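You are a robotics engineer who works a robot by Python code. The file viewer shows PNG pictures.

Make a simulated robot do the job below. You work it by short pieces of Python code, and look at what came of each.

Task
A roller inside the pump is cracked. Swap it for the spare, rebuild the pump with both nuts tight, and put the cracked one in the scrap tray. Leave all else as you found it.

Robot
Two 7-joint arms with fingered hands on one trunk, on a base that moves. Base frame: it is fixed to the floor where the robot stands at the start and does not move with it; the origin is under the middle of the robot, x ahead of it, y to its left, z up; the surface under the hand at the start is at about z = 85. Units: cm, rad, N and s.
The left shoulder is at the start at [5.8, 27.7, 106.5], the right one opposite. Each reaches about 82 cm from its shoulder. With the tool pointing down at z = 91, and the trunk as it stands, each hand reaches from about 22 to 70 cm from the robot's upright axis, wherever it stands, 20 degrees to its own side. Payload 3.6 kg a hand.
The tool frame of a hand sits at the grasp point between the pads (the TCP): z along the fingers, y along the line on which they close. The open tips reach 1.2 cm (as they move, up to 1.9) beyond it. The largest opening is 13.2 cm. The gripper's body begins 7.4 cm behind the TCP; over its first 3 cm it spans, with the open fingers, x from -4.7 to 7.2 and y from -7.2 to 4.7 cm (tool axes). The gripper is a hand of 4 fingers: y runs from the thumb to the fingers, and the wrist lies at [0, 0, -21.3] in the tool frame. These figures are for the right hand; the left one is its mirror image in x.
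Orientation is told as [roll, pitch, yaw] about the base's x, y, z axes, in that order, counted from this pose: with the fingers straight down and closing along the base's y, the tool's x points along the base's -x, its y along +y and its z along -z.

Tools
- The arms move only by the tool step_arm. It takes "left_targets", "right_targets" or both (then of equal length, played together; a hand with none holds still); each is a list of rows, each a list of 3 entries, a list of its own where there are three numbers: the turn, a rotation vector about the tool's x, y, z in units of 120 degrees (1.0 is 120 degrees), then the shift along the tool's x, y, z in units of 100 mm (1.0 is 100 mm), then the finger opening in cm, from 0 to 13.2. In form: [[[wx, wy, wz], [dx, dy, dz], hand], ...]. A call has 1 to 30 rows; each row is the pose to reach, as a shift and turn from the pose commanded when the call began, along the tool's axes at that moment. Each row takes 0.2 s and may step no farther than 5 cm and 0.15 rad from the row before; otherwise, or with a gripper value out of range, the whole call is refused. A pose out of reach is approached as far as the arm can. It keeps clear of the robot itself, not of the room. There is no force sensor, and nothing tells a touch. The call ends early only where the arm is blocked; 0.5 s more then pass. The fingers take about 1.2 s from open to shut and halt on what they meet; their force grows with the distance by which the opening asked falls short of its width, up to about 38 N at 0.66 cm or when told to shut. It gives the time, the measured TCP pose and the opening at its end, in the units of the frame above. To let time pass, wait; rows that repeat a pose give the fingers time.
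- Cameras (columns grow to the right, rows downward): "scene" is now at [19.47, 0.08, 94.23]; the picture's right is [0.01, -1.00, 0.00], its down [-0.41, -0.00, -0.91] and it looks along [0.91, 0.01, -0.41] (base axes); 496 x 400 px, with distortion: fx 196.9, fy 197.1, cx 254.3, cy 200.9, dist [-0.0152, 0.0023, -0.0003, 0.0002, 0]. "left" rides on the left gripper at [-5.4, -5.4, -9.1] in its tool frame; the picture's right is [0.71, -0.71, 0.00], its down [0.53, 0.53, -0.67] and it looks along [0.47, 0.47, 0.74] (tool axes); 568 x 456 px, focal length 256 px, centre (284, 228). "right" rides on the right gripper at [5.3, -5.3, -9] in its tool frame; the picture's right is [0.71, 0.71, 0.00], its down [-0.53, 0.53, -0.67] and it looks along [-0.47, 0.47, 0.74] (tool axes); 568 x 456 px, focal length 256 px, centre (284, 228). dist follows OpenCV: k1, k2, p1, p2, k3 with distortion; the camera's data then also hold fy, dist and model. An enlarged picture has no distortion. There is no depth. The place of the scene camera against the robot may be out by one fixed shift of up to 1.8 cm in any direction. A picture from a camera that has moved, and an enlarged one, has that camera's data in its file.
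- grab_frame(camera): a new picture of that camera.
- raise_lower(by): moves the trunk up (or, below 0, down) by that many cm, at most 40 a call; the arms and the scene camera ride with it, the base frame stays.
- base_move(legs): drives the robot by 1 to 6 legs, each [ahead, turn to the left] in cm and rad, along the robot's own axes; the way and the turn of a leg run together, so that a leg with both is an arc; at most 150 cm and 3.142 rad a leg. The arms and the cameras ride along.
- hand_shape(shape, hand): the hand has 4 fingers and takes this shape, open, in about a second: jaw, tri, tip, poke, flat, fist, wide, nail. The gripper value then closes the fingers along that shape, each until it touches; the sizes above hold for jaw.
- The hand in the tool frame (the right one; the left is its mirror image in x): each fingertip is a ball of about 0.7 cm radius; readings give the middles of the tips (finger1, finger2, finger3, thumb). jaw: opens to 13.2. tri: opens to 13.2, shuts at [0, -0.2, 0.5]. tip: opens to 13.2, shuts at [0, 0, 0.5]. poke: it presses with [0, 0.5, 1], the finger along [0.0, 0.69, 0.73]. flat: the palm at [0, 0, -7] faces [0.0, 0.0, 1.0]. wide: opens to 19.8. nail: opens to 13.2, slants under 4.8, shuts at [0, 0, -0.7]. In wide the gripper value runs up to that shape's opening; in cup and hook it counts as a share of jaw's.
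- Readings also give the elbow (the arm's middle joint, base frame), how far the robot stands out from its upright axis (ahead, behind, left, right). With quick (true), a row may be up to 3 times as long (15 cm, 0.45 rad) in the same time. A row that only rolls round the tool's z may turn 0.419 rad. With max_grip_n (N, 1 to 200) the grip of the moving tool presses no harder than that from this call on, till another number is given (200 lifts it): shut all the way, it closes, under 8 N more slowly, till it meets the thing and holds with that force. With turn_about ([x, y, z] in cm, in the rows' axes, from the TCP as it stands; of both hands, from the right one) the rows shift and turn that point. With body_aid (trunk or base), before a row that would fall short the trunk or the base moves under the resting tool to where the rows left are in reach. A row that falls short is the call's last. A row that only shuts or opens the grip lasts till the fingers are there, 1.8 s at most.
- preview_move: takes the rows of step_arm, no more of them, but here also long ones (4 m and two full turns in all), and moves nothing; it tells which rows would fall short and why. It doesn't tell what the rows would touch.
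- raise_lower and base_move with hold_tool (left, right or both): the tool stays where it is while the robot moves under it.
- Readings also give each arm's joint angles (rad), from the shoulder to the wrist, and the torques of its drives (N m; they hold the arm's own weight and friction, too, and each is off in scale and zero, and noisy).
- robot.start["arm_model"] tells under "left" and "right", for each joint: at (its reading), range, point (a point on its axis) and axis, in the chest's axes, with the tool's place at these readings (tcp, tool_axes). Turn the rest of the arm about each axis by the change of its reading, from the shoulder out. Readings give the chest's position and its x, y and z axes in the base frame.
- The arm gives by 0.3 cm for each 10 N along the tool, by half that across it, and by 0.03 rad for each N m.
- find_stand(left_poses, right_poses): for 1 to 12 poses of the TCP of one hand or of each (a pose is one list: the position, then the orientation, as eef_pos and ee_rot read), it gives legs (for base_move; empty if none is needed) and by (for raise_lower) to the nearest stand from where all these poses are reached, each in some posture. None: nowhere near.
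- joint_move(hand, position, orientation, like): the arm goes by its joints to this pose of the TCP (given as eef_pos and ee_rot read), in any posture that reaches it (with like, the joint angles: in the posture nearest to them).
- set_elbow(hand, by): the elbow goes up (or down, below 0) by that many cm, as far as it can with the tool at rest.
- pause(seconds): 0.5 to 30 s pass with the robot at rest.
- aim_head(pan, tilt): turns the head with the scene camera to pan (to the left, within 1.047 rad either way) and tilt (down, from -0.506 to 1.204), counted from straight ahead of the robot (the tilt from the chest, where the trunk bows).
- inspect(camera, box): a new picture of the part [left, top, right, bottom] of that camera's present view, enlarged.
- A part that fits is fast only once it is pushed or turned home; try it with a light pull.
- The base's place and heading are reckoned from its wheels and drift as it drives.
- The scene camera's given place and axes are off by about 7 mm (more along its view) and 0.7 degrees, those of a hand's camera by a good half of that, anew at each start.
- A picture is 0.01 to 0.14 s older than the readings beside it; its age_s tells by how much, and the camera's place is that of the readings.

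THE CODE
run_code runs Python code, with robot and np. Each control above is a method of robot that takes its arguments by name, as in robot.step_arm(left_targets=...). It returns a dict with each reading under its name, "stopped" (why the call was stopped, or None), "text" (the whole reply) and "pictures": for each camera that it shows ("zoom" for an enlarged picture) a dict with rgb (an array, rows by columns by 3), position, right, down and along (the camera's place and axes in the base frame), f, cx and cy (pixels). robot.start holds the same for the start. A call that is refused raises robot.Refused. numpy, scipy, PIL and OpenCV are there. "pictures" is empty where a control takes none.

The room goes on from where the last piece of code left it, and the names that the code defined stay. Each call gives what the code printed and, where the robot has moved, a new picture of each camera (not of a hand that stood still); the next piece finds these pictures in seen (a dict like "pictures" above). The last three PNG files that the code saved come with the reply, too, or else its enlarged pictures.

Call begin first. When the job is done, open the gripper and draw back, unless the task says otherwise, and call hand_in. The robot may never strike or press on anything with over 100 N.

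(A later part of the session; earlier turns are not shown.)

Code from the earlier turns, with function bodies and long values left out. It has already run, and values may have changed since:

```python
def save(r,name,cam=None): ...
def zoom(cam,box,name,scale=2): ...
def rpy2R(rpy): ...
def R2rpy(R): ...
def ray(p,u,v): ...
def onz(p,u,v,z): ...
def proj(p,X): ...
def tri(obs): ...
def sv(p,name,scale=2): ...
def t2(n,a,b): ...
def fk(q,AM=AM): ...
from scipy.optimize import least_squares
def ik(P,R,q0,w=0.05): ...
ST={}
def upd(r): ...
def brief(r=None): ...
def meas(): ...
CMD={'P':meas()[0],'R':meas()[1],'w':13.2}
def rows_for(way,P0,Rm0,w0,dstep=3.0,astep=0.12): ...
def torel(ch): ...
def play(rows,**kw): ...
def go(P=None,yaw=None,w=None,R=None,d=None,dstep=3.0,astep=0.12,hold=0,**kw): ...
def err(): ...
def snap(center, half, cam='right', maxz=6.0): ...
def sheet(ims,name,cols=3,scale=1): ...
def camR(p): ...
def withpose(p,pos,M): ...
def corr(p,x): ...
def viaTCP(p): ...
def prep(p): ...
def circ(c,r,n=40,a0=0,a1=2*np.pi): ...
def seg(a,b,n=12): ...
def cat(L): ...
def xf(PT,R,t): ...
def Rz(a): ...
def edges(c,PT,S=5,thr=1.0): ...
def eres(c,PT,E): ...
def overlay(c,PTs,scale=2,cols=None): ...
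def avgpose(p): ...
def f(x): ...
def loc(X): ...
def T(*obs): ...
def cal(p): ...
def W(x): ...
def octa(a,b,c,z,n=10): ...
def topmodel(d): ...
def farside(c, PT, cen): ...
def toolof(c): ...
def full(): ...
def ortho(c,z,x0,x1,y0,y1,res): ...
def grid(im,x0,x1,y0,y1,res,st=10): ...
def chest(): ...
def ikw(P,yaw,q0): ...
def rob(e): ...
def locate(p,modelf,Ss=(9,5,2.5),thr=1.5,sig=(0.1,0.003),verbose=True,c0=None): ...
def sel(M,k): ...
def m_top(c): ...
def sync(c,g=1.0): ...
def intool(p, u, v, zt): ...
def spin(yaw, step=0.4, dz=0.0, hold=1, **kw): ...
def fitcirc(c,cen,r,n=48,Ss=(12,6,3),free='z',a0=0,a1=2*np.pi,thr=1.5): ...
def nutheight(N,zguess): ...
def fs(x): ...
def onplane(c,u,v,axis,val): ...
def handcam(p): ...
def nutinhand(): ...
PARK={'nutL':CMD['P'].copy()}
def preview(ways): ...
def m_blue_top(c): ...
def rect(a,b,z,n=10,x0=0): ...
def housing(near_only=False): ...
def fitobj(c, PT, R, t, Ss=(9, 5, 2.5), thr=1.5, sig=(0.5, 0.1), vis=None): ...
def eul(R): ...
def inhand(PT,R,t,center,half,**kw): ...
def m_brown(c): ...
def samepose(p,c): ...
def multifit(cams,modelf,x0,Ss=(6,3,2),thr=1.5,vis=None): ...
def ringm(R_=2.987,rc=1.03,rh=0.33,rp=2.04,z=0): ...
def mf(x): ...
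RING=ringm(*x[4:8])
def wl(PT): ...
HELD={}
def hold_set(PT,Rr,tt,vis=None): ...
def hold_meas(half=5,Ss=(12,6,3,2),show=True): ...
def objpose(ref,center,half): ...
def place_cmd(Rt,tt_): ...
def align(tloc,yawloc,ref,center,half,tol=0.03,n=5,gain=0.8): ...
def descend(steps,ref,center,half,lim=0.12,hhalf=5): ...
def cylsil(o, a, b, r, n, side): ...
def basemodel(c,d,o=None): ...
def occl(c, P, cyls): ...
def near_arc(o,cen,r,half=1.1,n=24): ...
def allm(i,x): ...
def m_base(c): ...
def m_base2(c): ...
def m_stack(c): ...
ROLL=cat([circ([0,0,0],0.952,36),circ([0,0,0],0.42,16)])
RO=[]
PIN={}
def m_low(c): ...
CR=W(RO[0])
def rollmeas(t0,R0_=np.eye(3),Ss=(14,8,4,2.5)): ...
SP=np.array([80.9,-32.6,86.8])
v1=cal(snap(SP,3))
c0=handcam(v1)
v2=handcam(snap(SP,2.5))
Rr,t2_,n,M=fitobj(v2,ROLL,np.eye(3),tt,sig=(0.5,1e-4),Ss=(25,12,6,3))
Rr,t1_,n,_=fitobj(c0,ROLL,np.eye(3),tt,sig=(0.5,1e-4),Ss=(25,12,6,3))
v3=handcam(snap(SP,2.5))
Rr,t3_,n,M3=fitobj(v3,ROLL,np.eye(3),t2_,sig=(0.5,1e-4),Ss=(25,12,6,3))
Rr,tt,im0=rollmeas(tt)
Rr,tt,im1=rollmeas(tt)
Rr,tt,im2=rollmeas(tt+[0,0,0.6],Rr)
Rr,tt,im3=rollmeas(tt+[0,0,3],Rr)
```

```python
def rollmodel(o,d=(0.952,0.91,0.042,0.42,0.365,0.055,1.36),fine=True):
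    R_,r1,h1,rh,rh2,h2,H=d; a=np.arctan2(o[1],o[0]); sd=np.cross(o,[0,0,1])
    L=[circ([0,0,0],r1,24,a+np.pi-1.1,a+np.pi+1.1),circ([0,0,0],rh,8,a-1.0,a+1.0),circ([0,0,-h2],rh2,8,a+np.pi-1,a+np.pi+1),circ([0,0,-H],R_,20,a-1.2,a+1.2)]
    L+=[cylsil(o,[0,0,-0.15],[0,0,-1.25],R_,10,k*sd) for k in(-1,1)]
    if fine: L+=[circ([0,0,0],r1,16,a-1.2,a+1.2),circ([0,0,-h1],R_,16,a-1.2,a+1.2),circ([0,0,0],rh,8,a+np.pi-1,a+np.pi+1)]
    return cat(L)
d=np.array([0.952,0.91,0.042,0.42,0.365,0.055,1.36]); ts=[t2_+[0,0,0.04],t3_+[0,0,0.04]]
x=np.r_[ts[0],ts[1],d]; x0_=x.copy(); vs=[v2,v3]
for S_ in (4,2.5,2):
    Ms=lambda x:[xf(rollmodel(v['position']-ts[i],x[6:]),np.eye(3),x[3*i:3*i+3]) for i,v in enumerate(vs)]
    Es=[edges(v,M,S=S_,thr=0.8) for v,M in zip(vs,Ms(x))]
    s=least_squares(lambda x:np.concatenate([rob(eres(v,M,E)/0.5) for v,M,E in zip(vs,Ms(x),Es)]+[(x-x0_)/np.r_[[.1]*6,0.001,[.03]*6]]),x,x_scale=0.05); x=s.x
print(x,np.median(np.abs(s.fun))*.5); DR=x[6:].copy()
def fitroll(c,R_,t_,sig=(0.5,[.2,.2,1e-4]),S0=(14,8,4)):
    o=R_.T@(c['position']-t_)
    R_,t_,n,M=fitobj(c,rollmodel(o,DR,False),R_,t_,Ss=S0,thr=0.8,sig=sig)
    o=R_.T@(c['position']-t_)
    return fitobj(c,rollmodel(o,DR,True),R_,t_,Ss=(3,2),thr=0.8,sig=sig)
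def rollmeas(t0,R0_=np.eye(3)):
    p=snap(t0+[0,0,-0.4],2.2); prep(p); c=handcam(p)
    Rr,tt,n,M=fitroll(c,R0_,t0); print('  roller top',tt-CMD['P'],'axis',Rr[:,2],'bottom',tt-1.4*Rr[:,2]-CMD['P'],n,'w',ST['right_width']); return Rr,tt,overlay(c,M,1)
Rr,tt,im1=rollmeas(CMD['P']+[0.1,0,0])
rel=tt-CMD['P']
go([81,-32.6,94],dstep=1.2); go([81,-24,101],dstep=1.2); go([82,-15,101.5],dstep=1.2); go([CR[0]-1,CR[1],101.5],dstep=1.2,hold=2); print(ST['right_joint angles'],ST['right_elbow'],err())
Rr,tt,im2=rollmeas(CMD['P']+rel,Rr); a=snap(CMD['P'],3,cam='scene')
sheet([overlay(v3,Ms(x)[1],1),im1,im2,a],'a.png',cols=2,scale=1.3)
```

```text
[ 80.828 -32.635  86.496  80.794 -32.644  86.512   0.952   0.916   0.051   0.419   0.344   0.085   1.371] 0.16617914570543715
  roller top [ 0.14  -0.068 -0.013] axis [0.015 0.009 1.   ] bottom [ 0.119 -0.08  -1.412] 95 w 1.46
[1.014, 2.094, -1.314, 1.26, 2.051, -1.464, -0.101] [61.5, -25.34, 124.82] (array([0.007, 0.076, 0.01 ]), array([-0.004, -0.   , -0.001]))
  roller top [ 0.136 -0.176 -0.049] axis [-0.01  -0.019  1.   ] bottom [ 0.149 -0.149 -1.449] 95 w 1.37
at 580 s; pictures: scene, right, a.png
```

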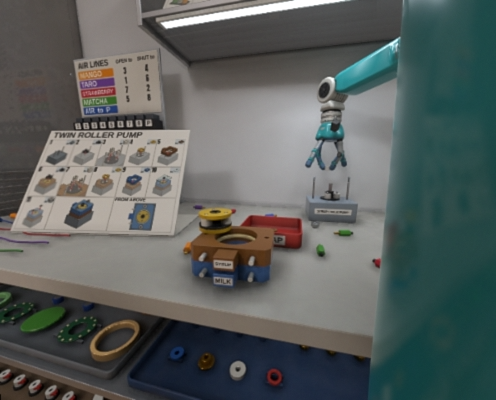

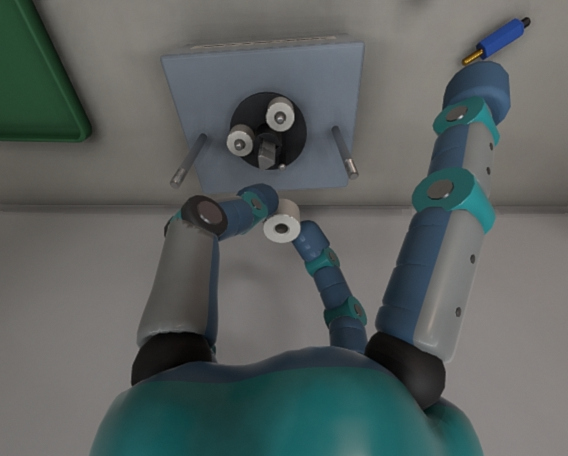

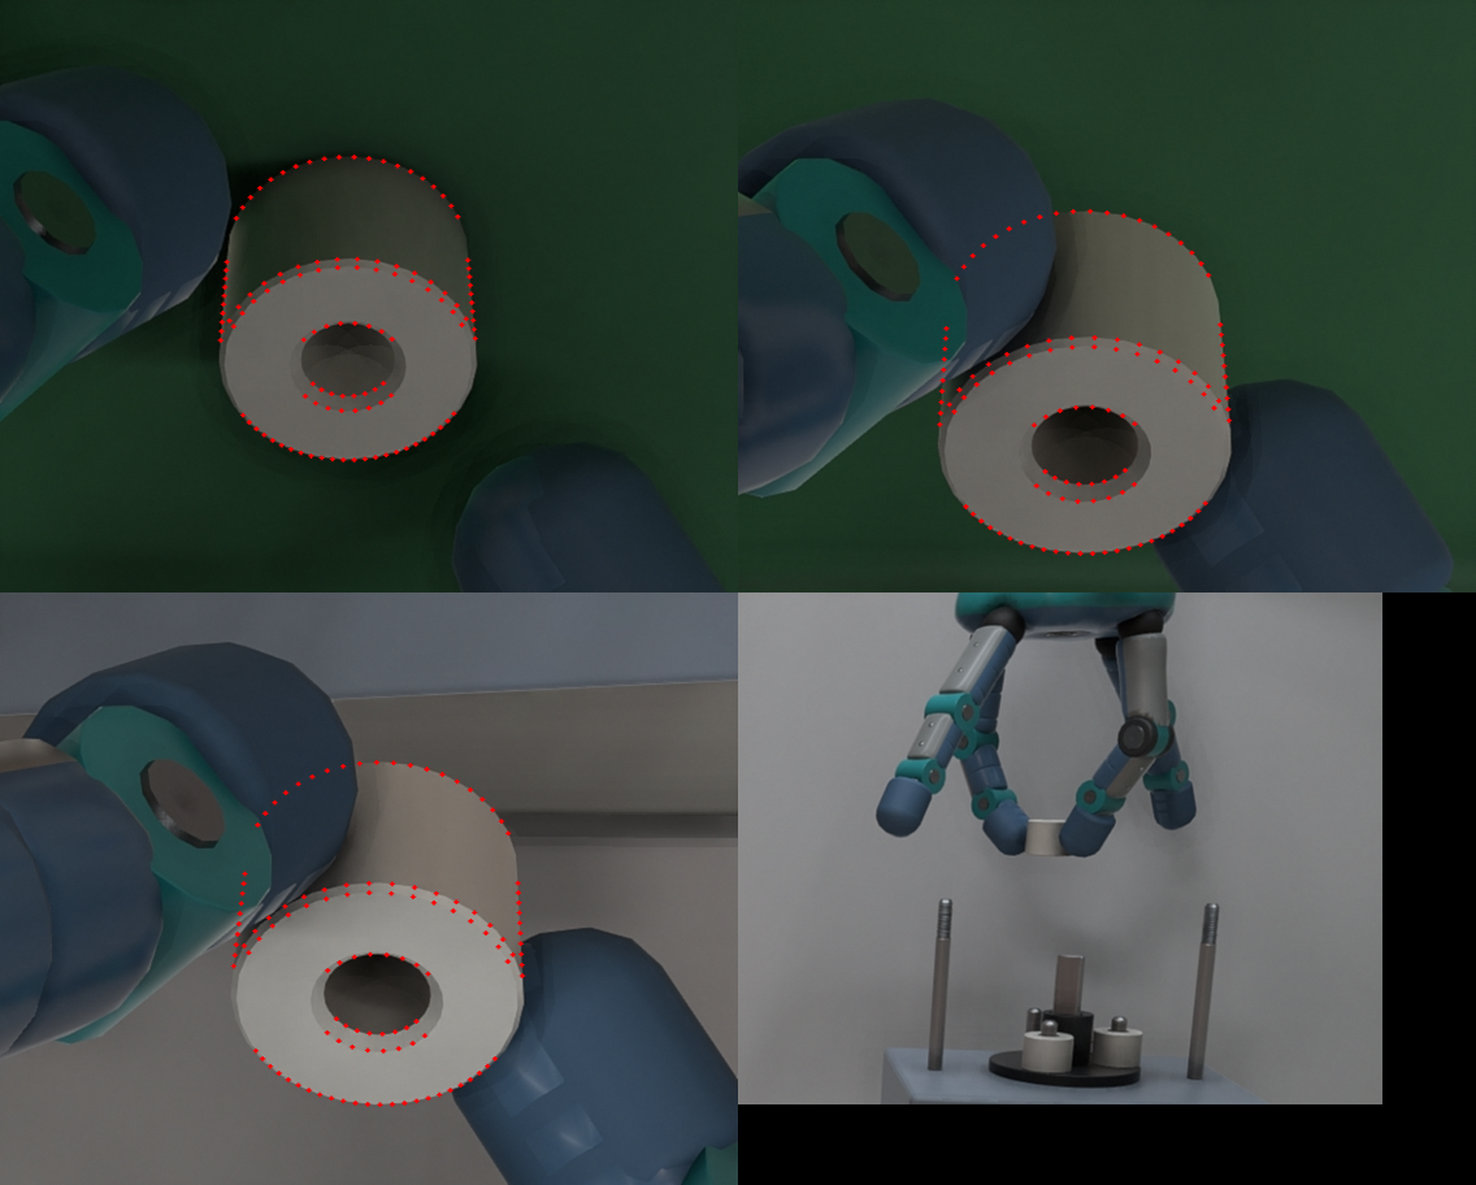

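```python
Rk=CMD['R']
rows=rows_for([(np.array([76,-12.5,101.0]),Rk,0.0),(np.array([72.5,-16.5,97.0]),Rk,0.0),(np.array([72.5,-16.5,88.0]),Rk,0.0)],CMD['P'],Rk,0.0,dstep=2.5)
rows+=[(np.array([72.5,-16.5,z]),Rk,0.0) for z in (87.2,86.7,86.5,86.42,86.42)]+[(np.array([72.5,-16.5,86.42]),Rk,3.0)]*3
play(rows); print(err(),ST['right_joint angles'])
Rr,tt,im1=rollmeas(CMD['P']+[0.15,-0.2,-0.05]); sv(im1,'a.png',1.5)
```

```text
(array([ 0.13, -0.07,  0.21]), array([-0.004, -0.   , -0.001])) [0.991, 2.353, -1.836, 1.932, 1.986, -0.803, 0.028]
  roller top [ 0.222 -0.137 -0.245] axis [ 0.001 -0.003  1.   ] bottom [ 0.221 -0.133 -1.645] 108 w 3.01
at 585 s; pictures: scene, right, a.png
```

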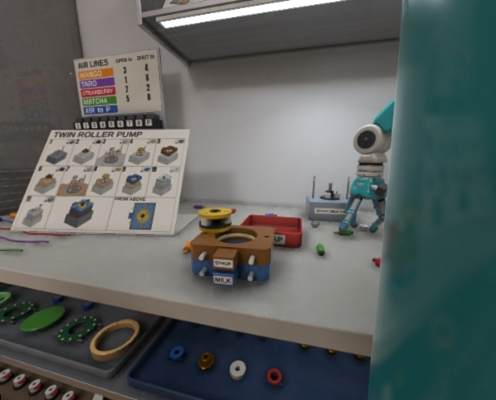

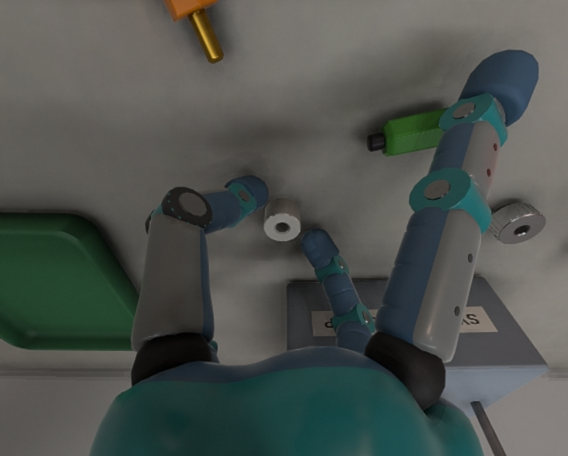

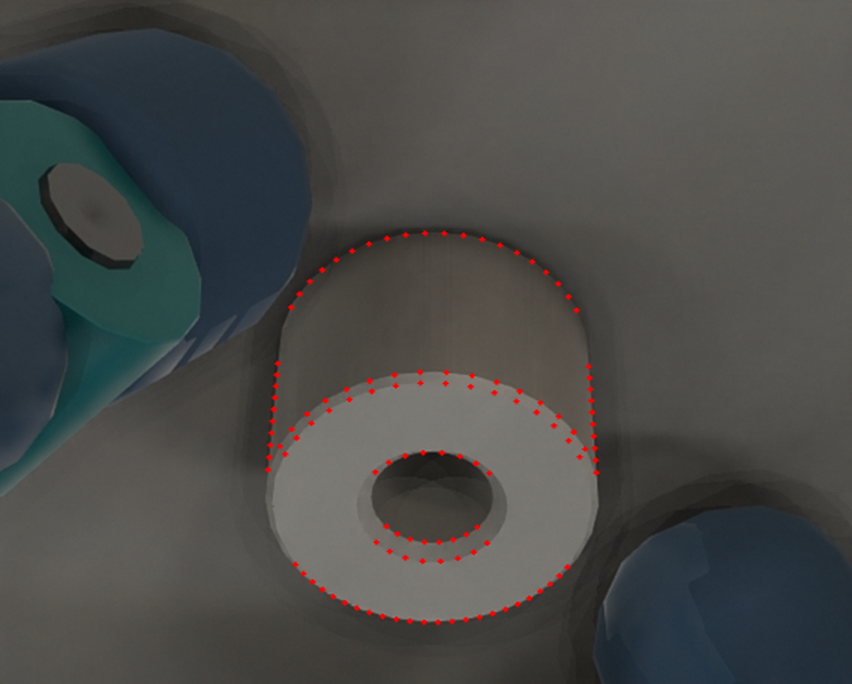

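```python
def tl(v): return CMD['R'].T@v
for k in range(6):
    e=tt-CMD['P']+[0,0,0.03]; et=tl(e); print('tool',et)
    if abs(et[0])<0.02 and abs(et[1])<0.06 and abs(et[2])<0.06: break
    go(CMD['P']+e*(1.0 if k==0 else 0.7),hold=2); Rr,tt,im1=rollmeas(tt)
go(w=0.0,max_grip_n=3,hold=1); Rr,tt,im1=rollmeas(tt); print('tool',tl(tt-CMD['P']),ST['time'])
go(d=[0,0,0.25],dstep=0.15,hold=1); Rr,tt,im1=rollmeas(tt+[0,0,.25],Rr); print('tool',tl(tt-CMD['P']),ST['time'])
for k in range(2):
    go(d=[0,0,0.1],hold=4); go(d=[0,0,-0.1],hold=4); Rr,tt,im1=rollmeas(tt,Rr); print('tool',tl(tt-CMD['P']),ST['time'])
sv(im1,'a.png',1.5)
```

```text
tool [-0.258  0.038  0.215]
  roller top [0.029 0.024 0.011] axis [-0.    -0.004  1.   ] bottom [ 0.029  0.03  -1.389] 104 w 3.01
tool [-0.006  0.037 -0.041]
  roller top [0.086 0.026 0.007] axis [-0.001 -0.005  1.   ] bottom [ 0.087  0.033 -1.393] 85 w 1.47
tool [-0.049  0.076 -0.007] 586.8
  roller top [0.073 0.026 0.018] axis [-0.002 -0.006  1.   ] bottom [ 0.076  0.034 -1.382] 89 w 1.43
tool [-0.039  0.067 -0.018] 587.6
  roller top [0.073 0.025 0.018] axis [-0.002 -0.004  1.   ] bottom [ 0.075  0.032 -1.382] 86 w 1.43
tool [-0.039  0.066 -0.018] 589.8
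  roller top [0.075 0.026 0.016] axis [-0.002 -0.005  1.   ] bottom [ 0.079  0.032 -1.384] 85 w 1.43
tool [-0.041  0.068 -0.016] 592.0
at 592 s; pictures: scene, right, a.png
```

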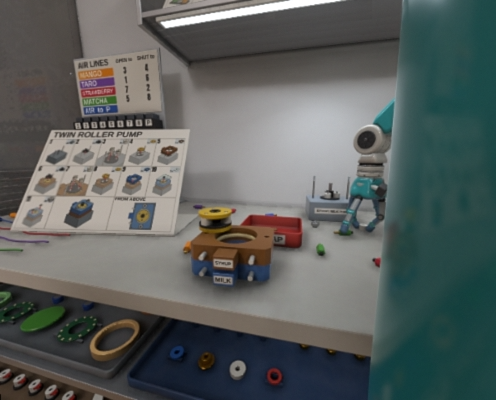

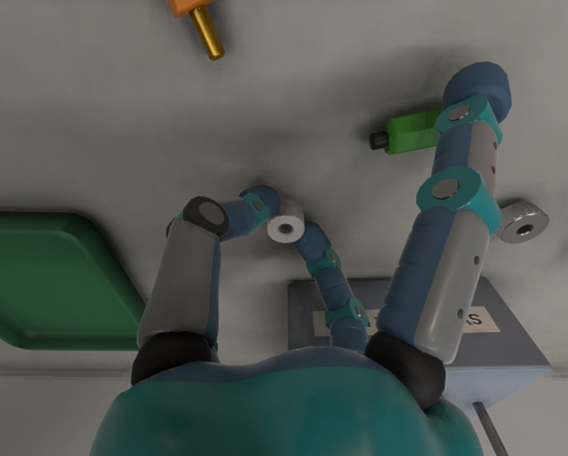

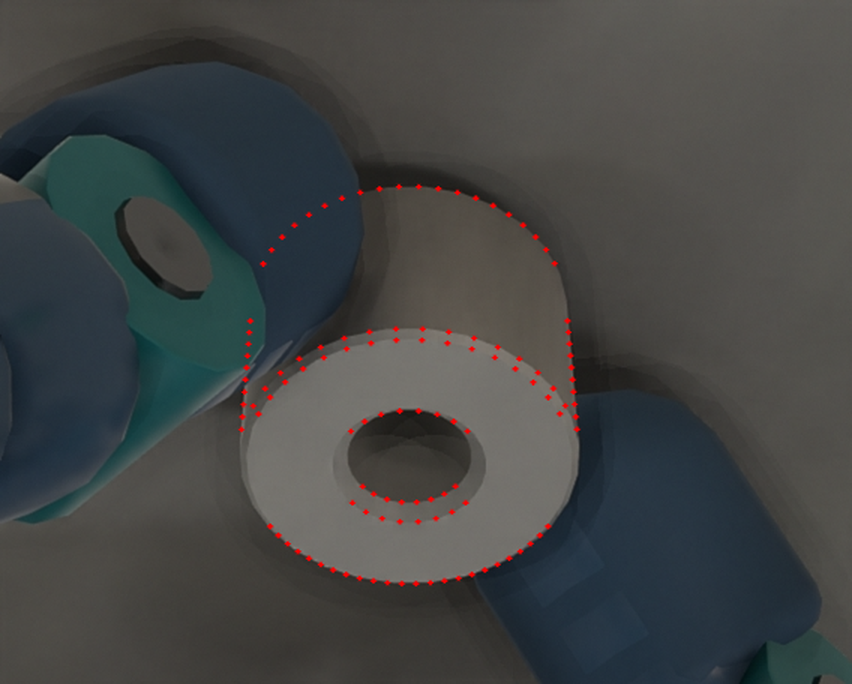

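```python
RELR=tl(tt-CMD['P']); RR=CMD['R'].T@Rr
go([72.5,-16.5,97],dstep=2); go([76,-12.5,101.5],dstep=2); go([CR[0]-0.5,CR[1]-0.5,101.5],yaw=-0.2,dstep=2,hold=2)
pa=snap(W([-0.5,0,-5]),9); pa2=snap(W([0,0,-5]),4)
go([CR[0],CR[1],101],yaw=0.98,dstep=2,hold=2)
pb=snap(W([-0.5,0,-5]),9); pb2=snap(W([0,0,-5]),4)
Rr,tt,im1=rollmeas(CMD['P']+CMD['R']@RELR,CMD['R']@RR); print('tool',tl(tt-CMD['P']),ST['time'])
ca=locate(pa,m_base2,thr=1.2); cb=locate(pb,m_base2,thr=1.2)
ZZ=[samepose(pa2,ca),samepose(pb2,cb)]
for i in range(1,3):
    for z in ZZ:
        R_,t_,n,M=fitroll(z,np.eye(3),W(RO[i]+[0,0,0.05]),sig=(np.array([.2,.2,.01]),1e-4),S0=(8,4)); print(i,loc(t_),n)
sheet([overlay(z,[wl(circ(PIN['C'],0.15,12)),wl(circ(PIN['A'],0.15,12)),wl(circ(PIN['B'],0.15,12))],1.5) for z in ZZ],'a.png',cols=2)
```

```text
roller top [-0.09   0.141 -0.059] axis [-0.018  0.021  1.   ] bottom [-0.065  0.111 -1.458] 94 w 1.24
tool [-0.066  0.153  0.059] 598.8
  locate: inl 112/138 med 0.15 tool [ 84.501  -7.947 101.661] [ 0.002 -0.003 -0.197] d [-0.432 -0.591  0.661] corr [-0.016  0.053 -0.022]
  locate: inl 113/138 med 0.20 tool [ 84.961  -7.372 101.008] [ 0.001 -0.003  0.978] d [ 0.028 -0.016  0.008] corr [ 0.03  -0.124  0.072]
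1 [-1.749  1.044 -5.221] 63
1 [-1.738  1.043 -5.244] 56
2 [-0.023 -2.049 -5.22 ] 56
2 [-0.043 -2.037 -5.255] 71
at 599 s; pictures: scene, right, a.png
```

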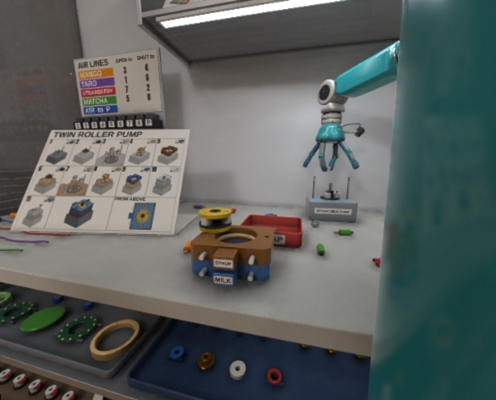

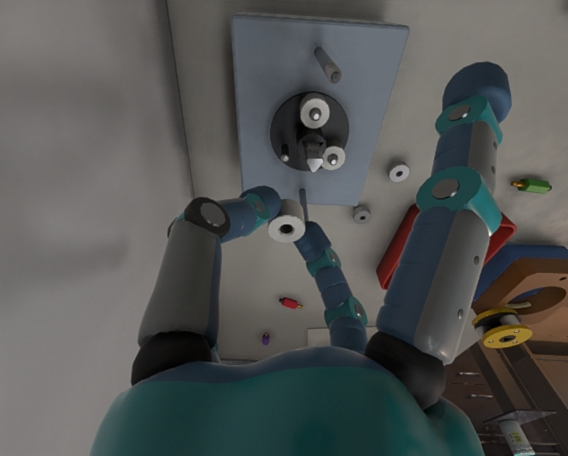

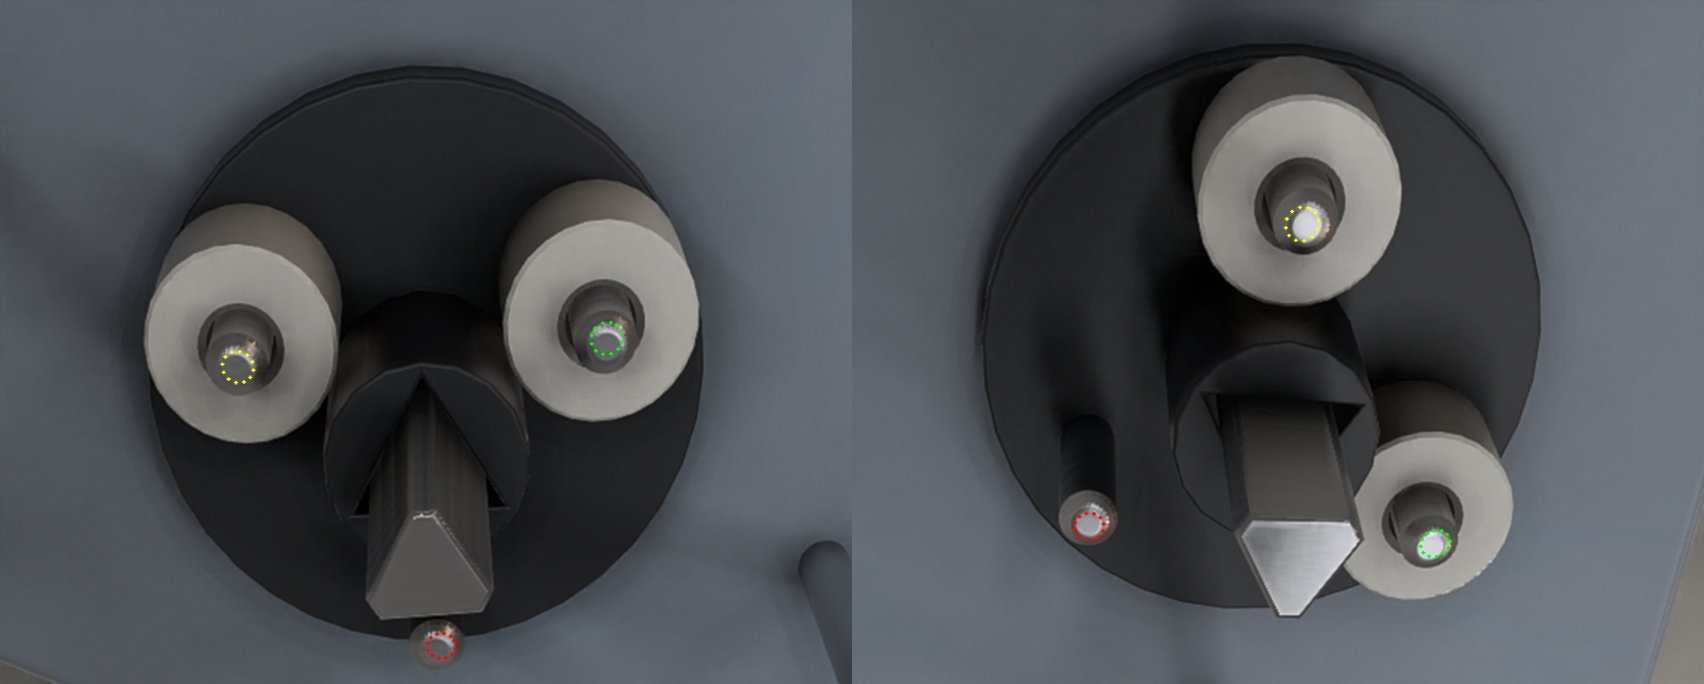

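```python
RO[1]=np.array([-1.743,1.043,-5.29]);RO[2]=np.array([-0.033,-2.043,-5.29])
RELR=tl(tt-CMD['P']); RR=CMD['R'].T@Rr
sync(cb,0.8)
TG=np.array([1.79,1.015])
def roll_state():
    global RELR,RR
    Rr,tt,im=rollmeas(CMD['P']+CMD['R']@RELR,CMD['R']@RR); RELR=tl(tt-CMD['P']); RR=CMD['R'].T@Rr
    c=locate(snap(W([0,0,-5]),8),m_low,thr=1.2,verbose=False)
    top=c['TP']+c['TR']@RELR; ax=(c['TR']@RR)[:,2]
    print('   top',loc(top),'bottom',loc(top-1.4*ax),'inl',c['nin'],'toolerr',c['TP']-CMD['P'],'rel',RELR,ST['time'])
    return c,top,ax,im
def roll_to(zb,**kw):
    R=rpy2R([0,0,0.98]); ax=(R@RR)[:,2]
    go(W([*TG,zb])+1.4*ax-R@RELR,R=R,**kw)
roll_to(-3.2,dstep=0.9); roll_to(-4.25,dstep=0.4,hold=2)
for k in range(3):
    c,top,ax,im=roll_state(); e=loc(top-1.4*ax)[:2]-TG
    if np.linalg.norm(e)<0.04: break
    sync(c,0.8); roll_to(-4.25,hold=2)
a=snap(W([0,0,-4]),3,cam='scene')
sheet([im,overlay(c,c['M'],1),a],'a.png',cols=3)
```

```text
roller top [-0.081  0.126 -0.065] axis [-0.006  0.022  1.   ] bottom [-0.072  0.094 -1.465] 90 w 1.11
   top [ 1.802  1.046 -2.766] bottom [ 1.807  1.017 -4.166] inl 181 toolerr [0.024 0.017 0.091] rel [-0.059  0.138  0.065] 601.5
at 602 s; pictures: scene, right, a.png
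```

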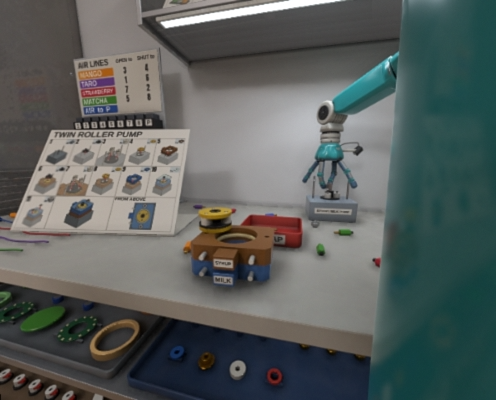

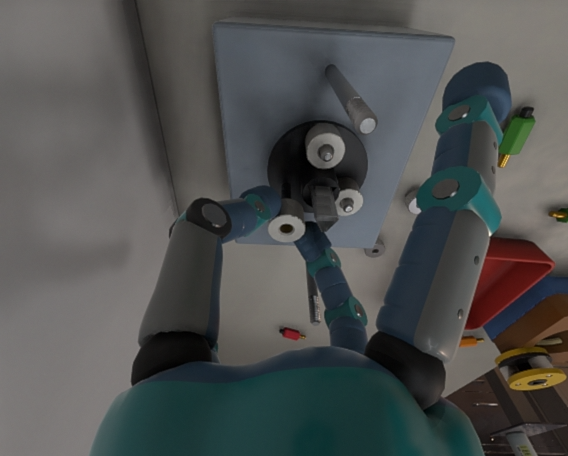

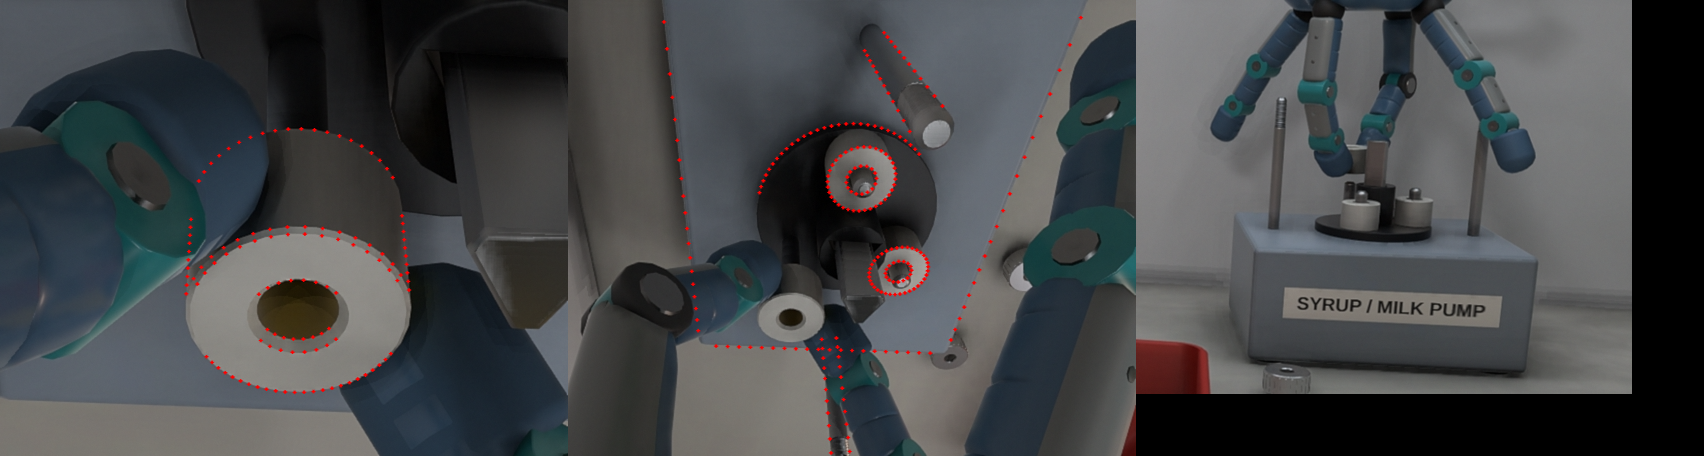

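```python
ims=[]
for dz in (0.5,0.4,0.5,0.6,0.4):
    r0=RELR.copy(); go(d=[0,0,-dz],dstep=0.15,hold=1)
    c,top,ax,im=roll_state(); ims.append(im)
    if np.linalg.norm(RELR-r0)>0.15 or np.abs(ax[:2]).max()>0.08 or c['TP'][2]-CMD['P'][2]>0.28: print('contact');break
sheet(ims+[snap(W([0,0,-4]),3,cam='scene')],'a.png',cols=3)
```

```text
roller top [-0.081  0.123 -0.061] axis [-0.004  0.022  1.   ] bottom [-0.075  0.091 -1.461] 93 w 1.11
   top [ 1.788  1.054 -3.287] bottom [ 1.79   1.024 -4.687] inl 175 toolerr [0.008 0.026 0.066] rel [-0.057  0.136  0.061] 602.7
  roller top [-0.036  0.084 -0.039] axis [0.014 0.003 1.   ] bottom [-0.055  0.08  -1.439] 94 w 1.19
   top [ 1.787  1.018 -3.672] bottom [ 1.768  1.02  -5.072] inl 175 toolerr [-0.033  0.03   0.059] rel [-0.05   0.076  0.039] 603.7
  roller top [-0.008  0.066 -0.041] axis [ 0.028 -0.01   1.   ] bottom [-0.046  0.08  -1.44 ] 89 w 1.21
   top [ 1.867  1.013 -4.137] bottom [ 1.833  1.034 -5.537] inl 176 toolerr [0.019 0.053 0.095] rel [-0.051  0.043  0.041] 605.0
  roller top [-0.06   0.1    0.011] axis [-0.011  0.011  1.   ] bottom [-0.045  0.085 -1.389] 83 w 1.38
   top [ 1.759  0.978 -4.72 ] bottom [ 1.774  0.965 -6.12 ] inl 176 toolerr [-0.031 -0.03   0.061] rel [-0.05   0.105 -0.011] 606.3
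  roller top [-0.074  0.107 -0.011] axis [-0.009  0.008  1.   ] bottom [-0.062  0.096 -1.411] 73 w 1.38
   top [ 1.822  1.061 -5.11 ] bottom [ 1.835  1.051 -6.51 ] inl 170 toolerr [0.034 0.053 0.092] rel [-0.048  0.121  0.011] 607.2
at 607 s; pictures: scene, right, a.png
```

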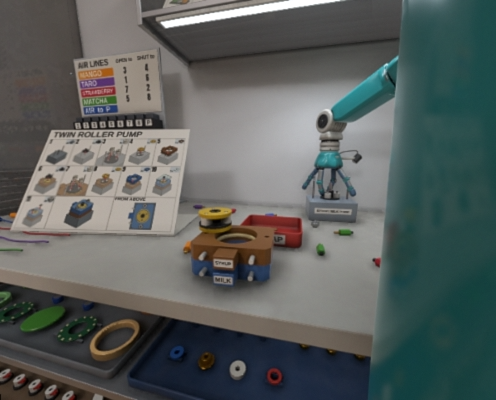

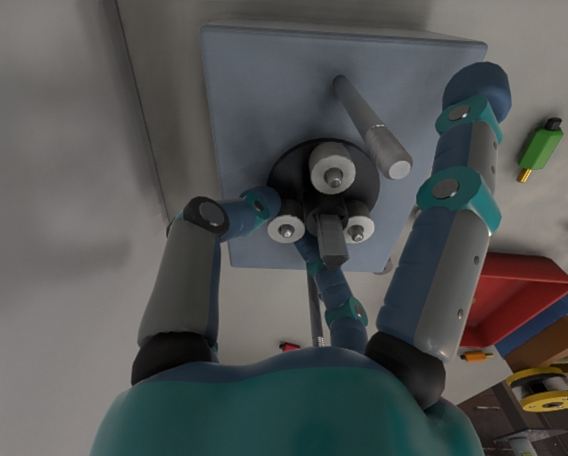

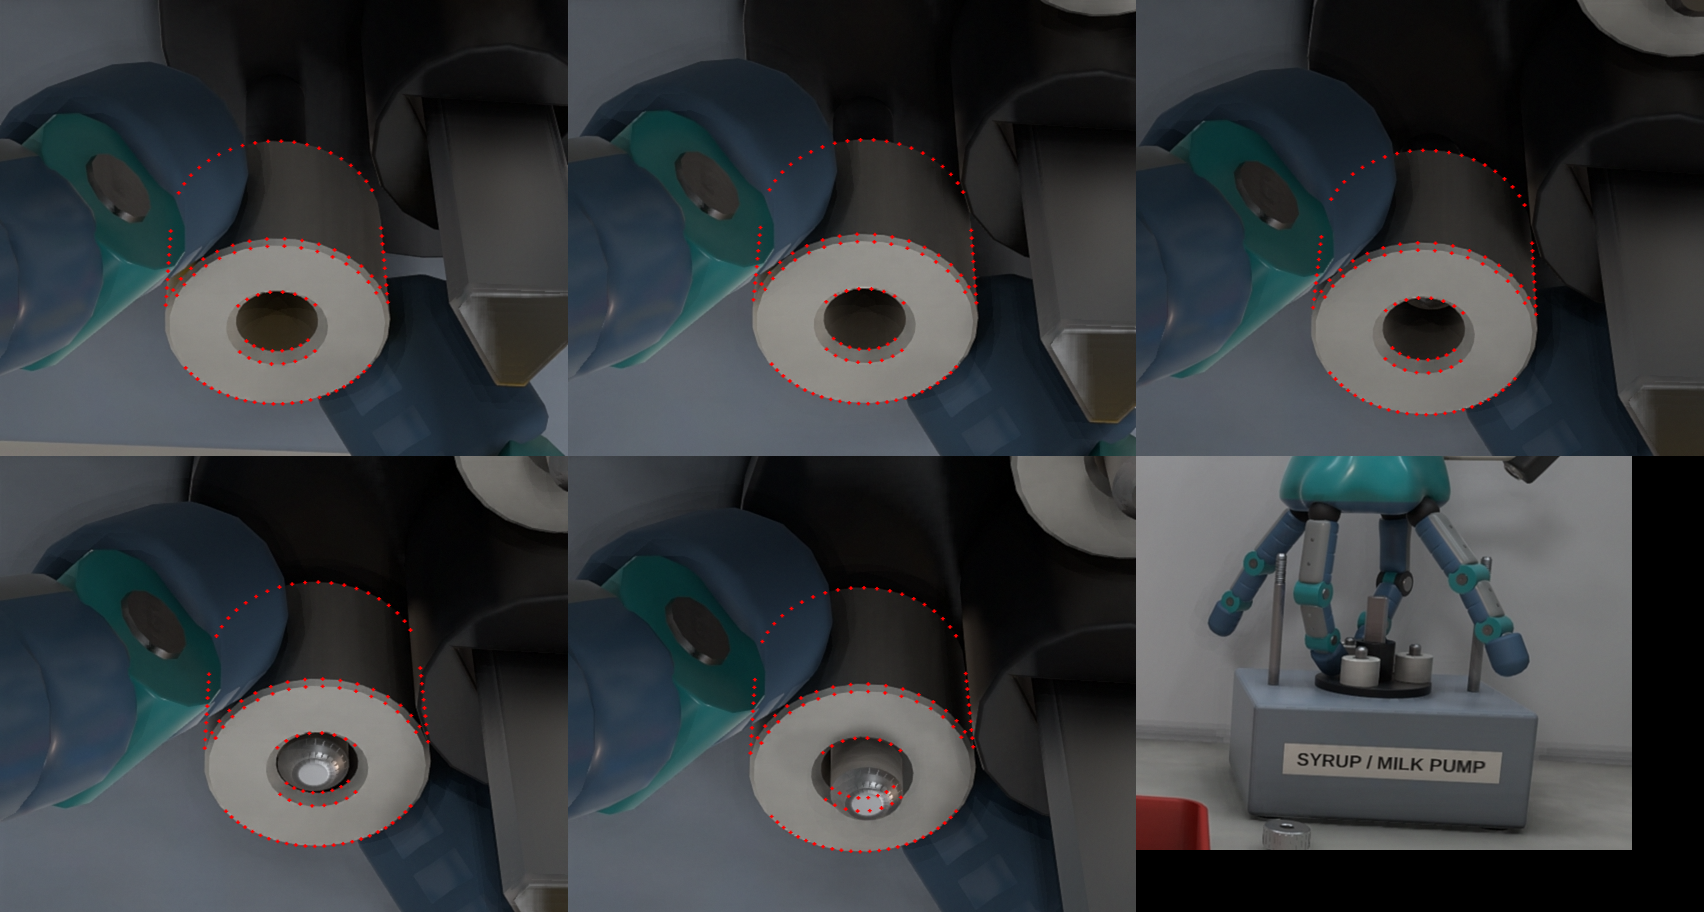

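```python
go(d=[0,0,-0.08],hold=1); go(w=2.9,hold=2)
go([CR[0],CR[1],101],dstep=0.7)
go([82.5,-8.6,102],yaw=0.1)
upd(robot.hand_shape(shape='jaw',hand='right')); CMD['w']=13.2
LV=[];LZ=[]
for P,yaw in [([82,-10,101],0.1),([84,-9,101],0.98),([82,-8.8,101],-0.646),([82,-7,101],-1.4),([83,-6,101],-2.16)]:
    go(P,yaw=yaw,w=13.2,hold=2)
    c=locate(snap(W([-0.5,0,-5]),10),m_low,thr=1.2); LV.append(c); LZ.append(samepose(snap(W([0,0,-4.5]),3.6),c))
sync(c,0.7)
for i in range(3):
    x,n,N_=multifit(LZ,lambda x:wl(xf(ROLL,np.eye(3),x)),RO[i],Ss=(8,5,3,2)); print('roller',x,n,N_); RO[i]=x
x,n,N_=multifit(LZ,lambda x:wl(circ(x[:3],x[3],30)),[0,0,-4.54,1.0],thr=0.7); print('hub',x,n,N_)
def shaftm(x):
    cx,cy,z,a,ri,rc=x; P=[]
    for k in range(3):
        t=np.pi/2+2*np.pi/3*k+a; h=(2*ri-rc)/np.sqrt(3)
        for s_ in(-1,1): P.append(np.array([cx,cy,z])+rc*np.array([np.cos(t),np.sin(t),0])+s_*h*np.array([-np.sin(t),np.cos(t),0]))
    return cat([seg(P[i],P[(i+1)%6],2 if i%2==0 else 8) for i in range(6)])
xs,n,N_=multifit(LZ,lambda x:wl(shaftm(x)),[0,0,-2.15,0,0.36,0.6],thr=0.8,Ss=(5,3,2)); print('shaft',xs,n,N_)
sheet([overlay(z,[wl(shaftm(xs)),wl(circ(x[:3],x[3],30))]+[cat([wl(circ(PIN[k],0.15,12)) for k in 'ABC'])],1) for z in LZ],'a.png',cols=3)
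```

```text
locate: inl 190/222 med 0.18 tool [ 81.938 -10.054 101.021] [-0.006 -0.005  0.106] d [-0.062 -0.054  0.021] corr [-0.045 -0.151 -0.017]
  locate: inl 205/242 med 0.21 tool [ 83.946  -8.97  101.058] [-0.001  0.001  0.983] d [-0.054  0.03   0.058] corr [-0.055 -0.167  0.054]
  locate: inl 224/270 med 0.19 tool [ 81.921  -8.836 101.032] [-0.001 -0.009 -0.643] d [-0.079 -0.036  0.032] corr [-0.017 -0.058 -0.138]
  locate: inl 182/222 med 0.21 tool [ 81.951  -7.074 101.124] [-0.001 -0.01  -1.404] d [-0.049 -0.074  0.124] corr [ 0.069 -0.026 -0.058]
  locate: inl 186/242 med 0.22 tool [ 82.921  -6.005 101.018] [ 0.007 -0.012 -2.157] d [-0.079 -0.005  0.018] corr [-0.03   0.008  0.023]
roller [ 1.783  0.964 -5.294] 151 220
roller [-1.745  1.047 -5.304] 196 250
roller [-0.028 -2.045 -5.299] 186 227
hub [ 0.009 -0.005 -4.582  1.006] 72 127
shaft [ 0.033 -0.002 -2.202  0.008  0.377  0.588] 85 146
at 625 s; pictures: scene, right, a.png
```

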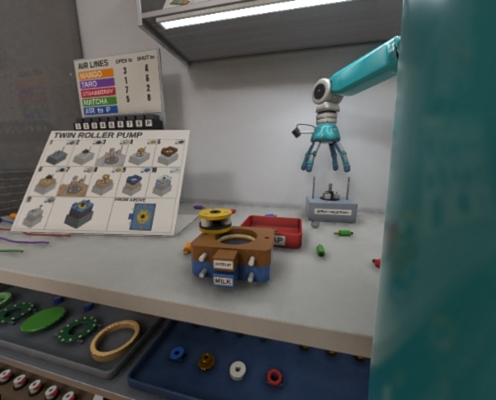

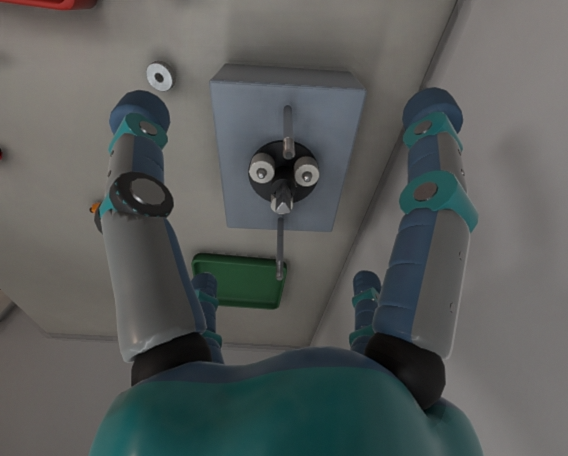

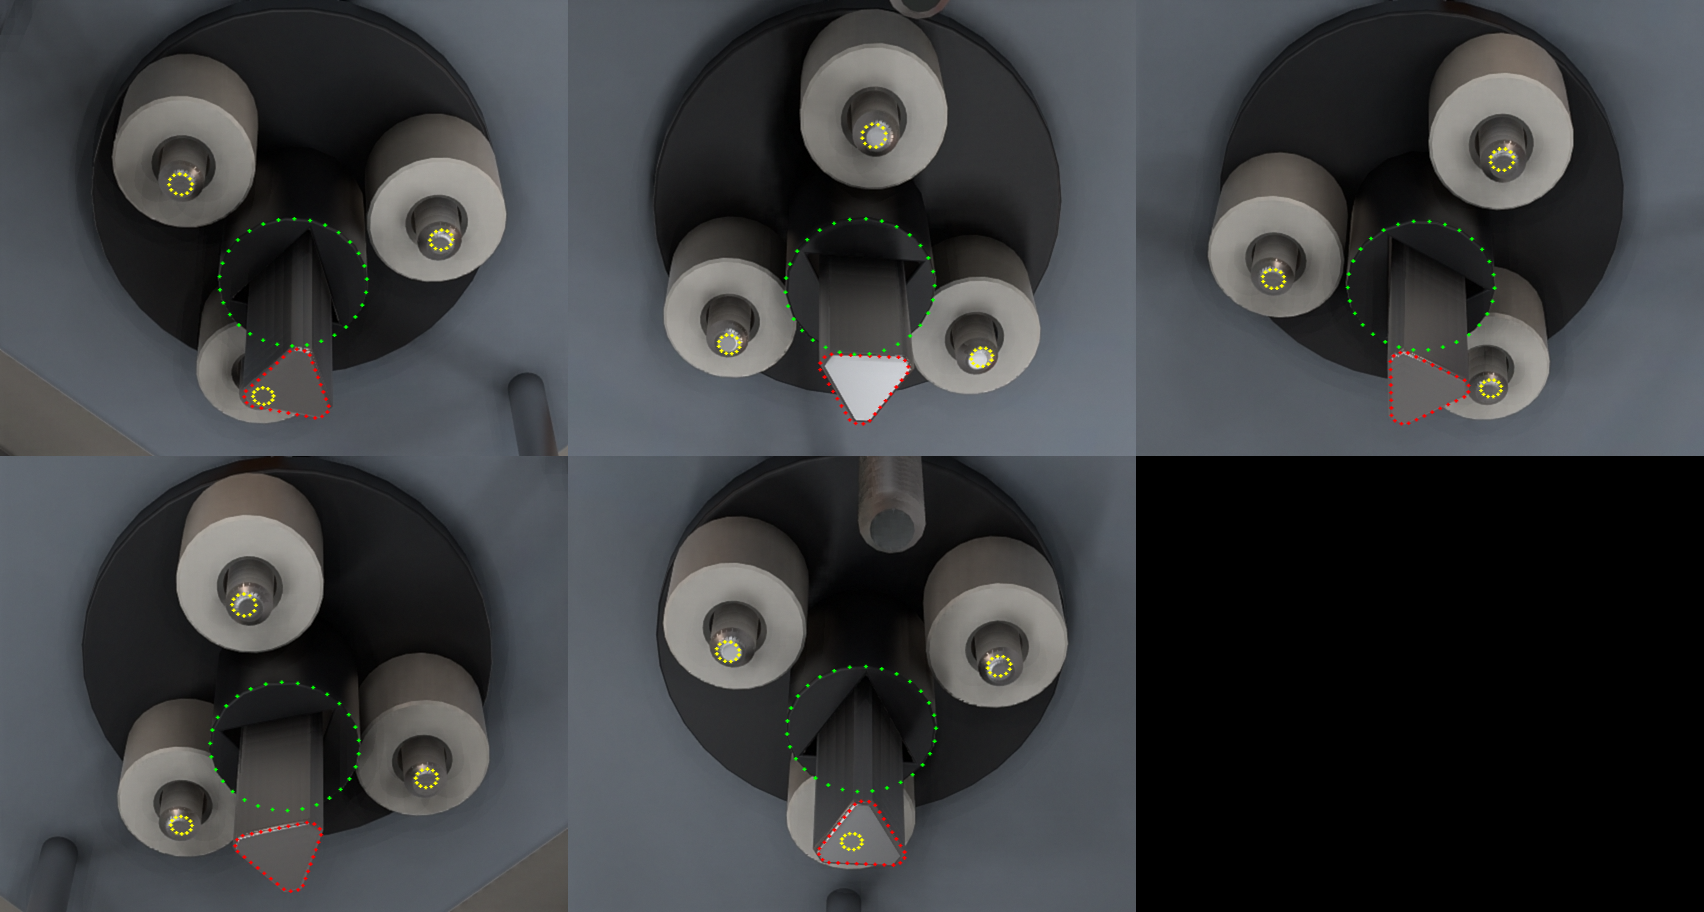

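```python
Rs,ts_,Ps=PARK['stack']
go([80,-5,102],yaw=-0.646,w=7.2); go([70,3,102.5],dstep=2.5); go([Ps[0],Ps[1],98],dstep=2.5); go([Ps[0],Ps[1],96],dstep=1,hold=2); print(err(),ST['right_joint angles'])
Rr,tt,n,im0=inhand(RING,Rs,ts_,ts_,5,Ss=(20,10,5,2.5)); print(tt,eul(Rr),n)
go([tt[0],tt[1],tt[2]-2.2+0.9],dstep=0.6,hold=2)
def lowarc(c,t,Rr):
    a=np.arctan2(*(c['position']-t)[1::-1]); x,n=fitcirc(c,[t[0],t[1],t[2]-3.1],2.987,n=30,Ss=(8,4,2),free='xy',a0=a-0.75,a1=a+0.75); return x[:3],n
for k in range(4):
    p=snap(tt+[0,0,-1.2],5); prep(p); c=handcam(p)
    Rr,tt,n,M=fitobj(c,RING,Rr,tt,Ss=(12,6,3,2)); lo,n2=lowarc(c,tt,Rr)
    print('top',tt-CMD['P'],eul(Rr),n,'low',lo-CMD['P'],n2)
    cen=(lo+tt)/2; e=np.array([cen[0],cen[1],tt[2]-2.2])-CMD['P']
    if np.linalg.norm(e[:2])<0.05 and abs(e[2])<0.05: break
    if k<3: go(CMD['P']+e*(1 if k==0 else 0.7),dstep=0.3,hold=2)
a=snap(tt+[0,0,-2],8,cam='scene')
sheet([overlay(c,[M,circ(lo,2.987,60)],1),a],'a.png',cols=2,scale=1.5)
```

```text
(array([ 0.049, -0.085,  0.12 ]), array([-0.   , -0.004,  0.002])) [1.182, 1.571, -1.009, 2.164, 1.742, -1.532, 1.309]
[48.591 13.505 93.556] [-0.004  0.002  0.001] 98
top [-0.077 -0.079  1.402] [-0.002  0.002  0.001] 96 low [-0.046 -0.002 -1.698] 30
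top [ 0.104 -0.032  2.269] [-0.001  0.002  0.001] 95 low [ 0.133  0.044 -0.831] 30
top [ 0.039 -0.087  2.207] [-0.002  0.002  0.001] 95 low [ 0.068 -0.013 -0.893] 30
top [-0.007 -0.074  2.178] [-0.002  0.002  0.002] 96 low [ 0.023  0.001 -0.922] 30
at 638 s; pictures: scene, right, a.png
```

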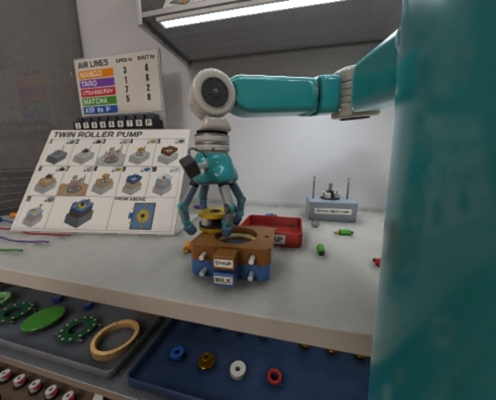

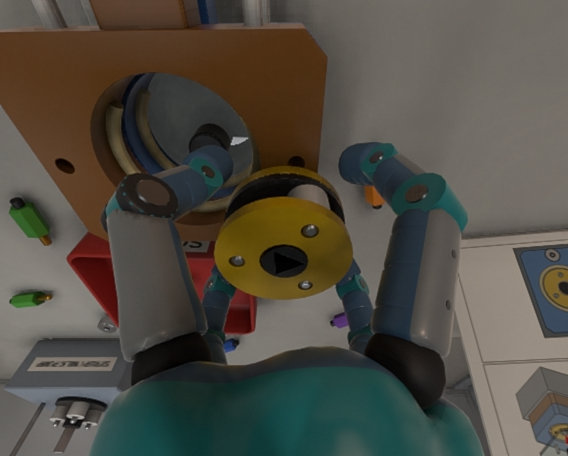

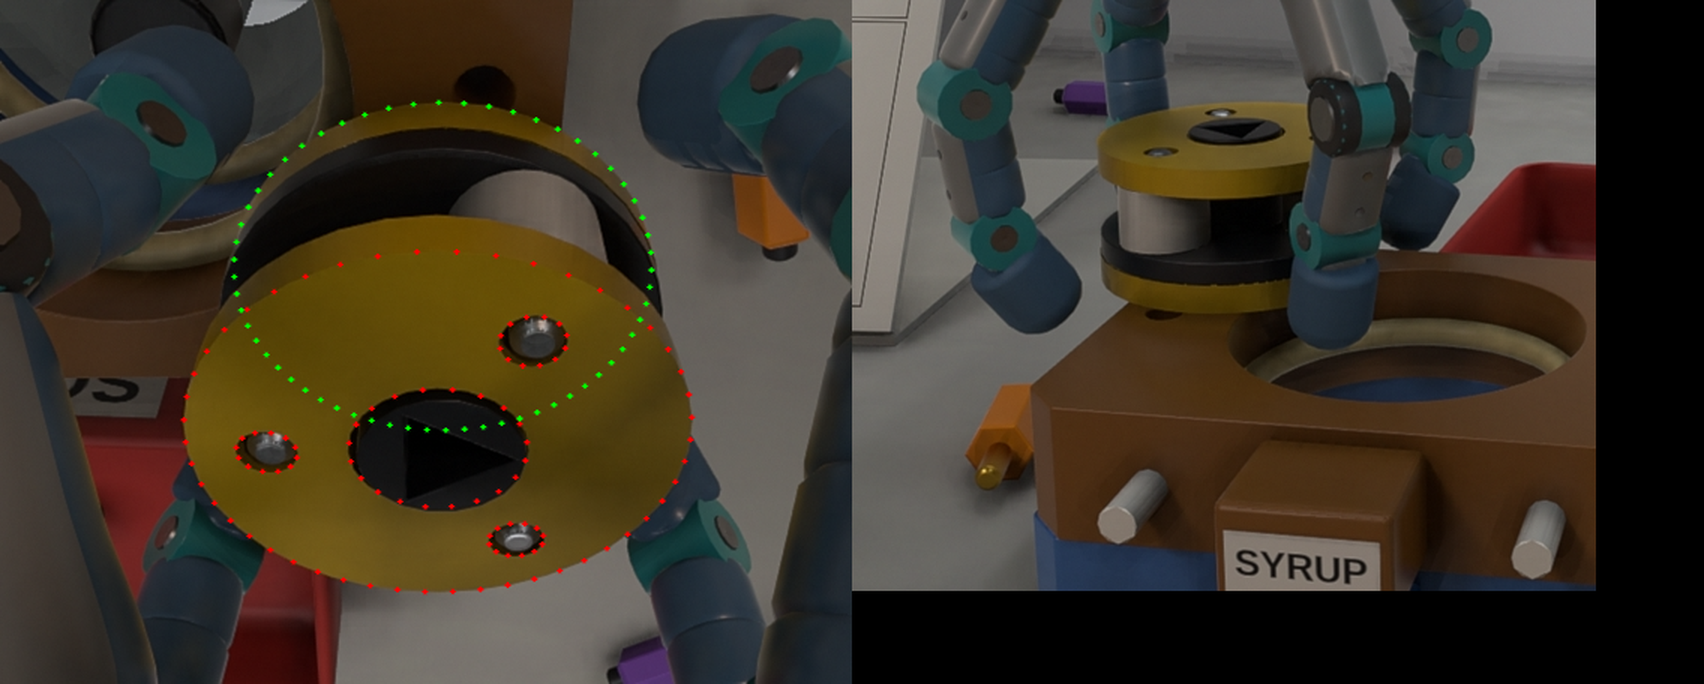

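```python
hold_set(RING,Rr,tt)
go(d=[0,0,-0.03],w=6.6,hold=2); 
go(w=0.0,max_grip_n=6,hold=1); print(ST['right_width'],ST['right_fingertips']); hold_meas(5)
go(d=[0,0,0.5],dstep=0.15,hold=1); dt,dr=hold_meas(5); print(HELD['t'])
assert np.linalg.norm(dt)<0.15 and np.abs(dr).max()<0.04
go(d=[0,0,4],dstep=0.8); go([70,3,102.5],dstep=1.5); go([*W([0,0,0])[:2],101.5],dstep=1.5,hold=2); hold_meas(5)
def m_low3(c): return cat([m_base2(c)]+[wl(xf(ROLL,np.eye(3),x)) for x in RO[1:]])
c=locate(snap(W([-0.5,0,-5]),10),m_low3,thr=1.2); sync(c,0.8)
p=snap(CMD['P']+[0,0,2.2],2.6); prep(p); HZ=handcam(p)
p=snap(CMD['P']+[0,0,1],5); prep(p); HZ2=handcam(p)
im=np.clip(255*(HZ['rgb']/255.)**0.55,0,255).astype(np.uint8)
sv(im,'a.png',2); sv(overlay(c,c['M'],1.5),'b.png',1)
```

```text
5.22 [[3.25, -0.06, 0.56], [-0.06, 3.37, 0.46], [-3.36, -0.02, 0.5], [0.01, -3.15, 0.57]]
  in hand: moved [0.027 0.081 0.086] [0.002 0.    0.002] n 96
  in hand: moved [ 0.006  0.019 -0.037] [-0.003  0.     0.002] n 96
[-0.005  0.036 -2.226]
  in hand: moved [0.013 0.017 0.013] [ 0.004 -0.006  0.001] n 93
  locate: inl 183/270 med 0.26 tool [ 83.377  -8.626 101.577] [ 0.004 -0.003 -0.643] d [ 0.053 -0.018  0.077] corr [-0.01  -0.023 -0.053]
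at 650 s; pictures: scene, right, a.png, b.png
```

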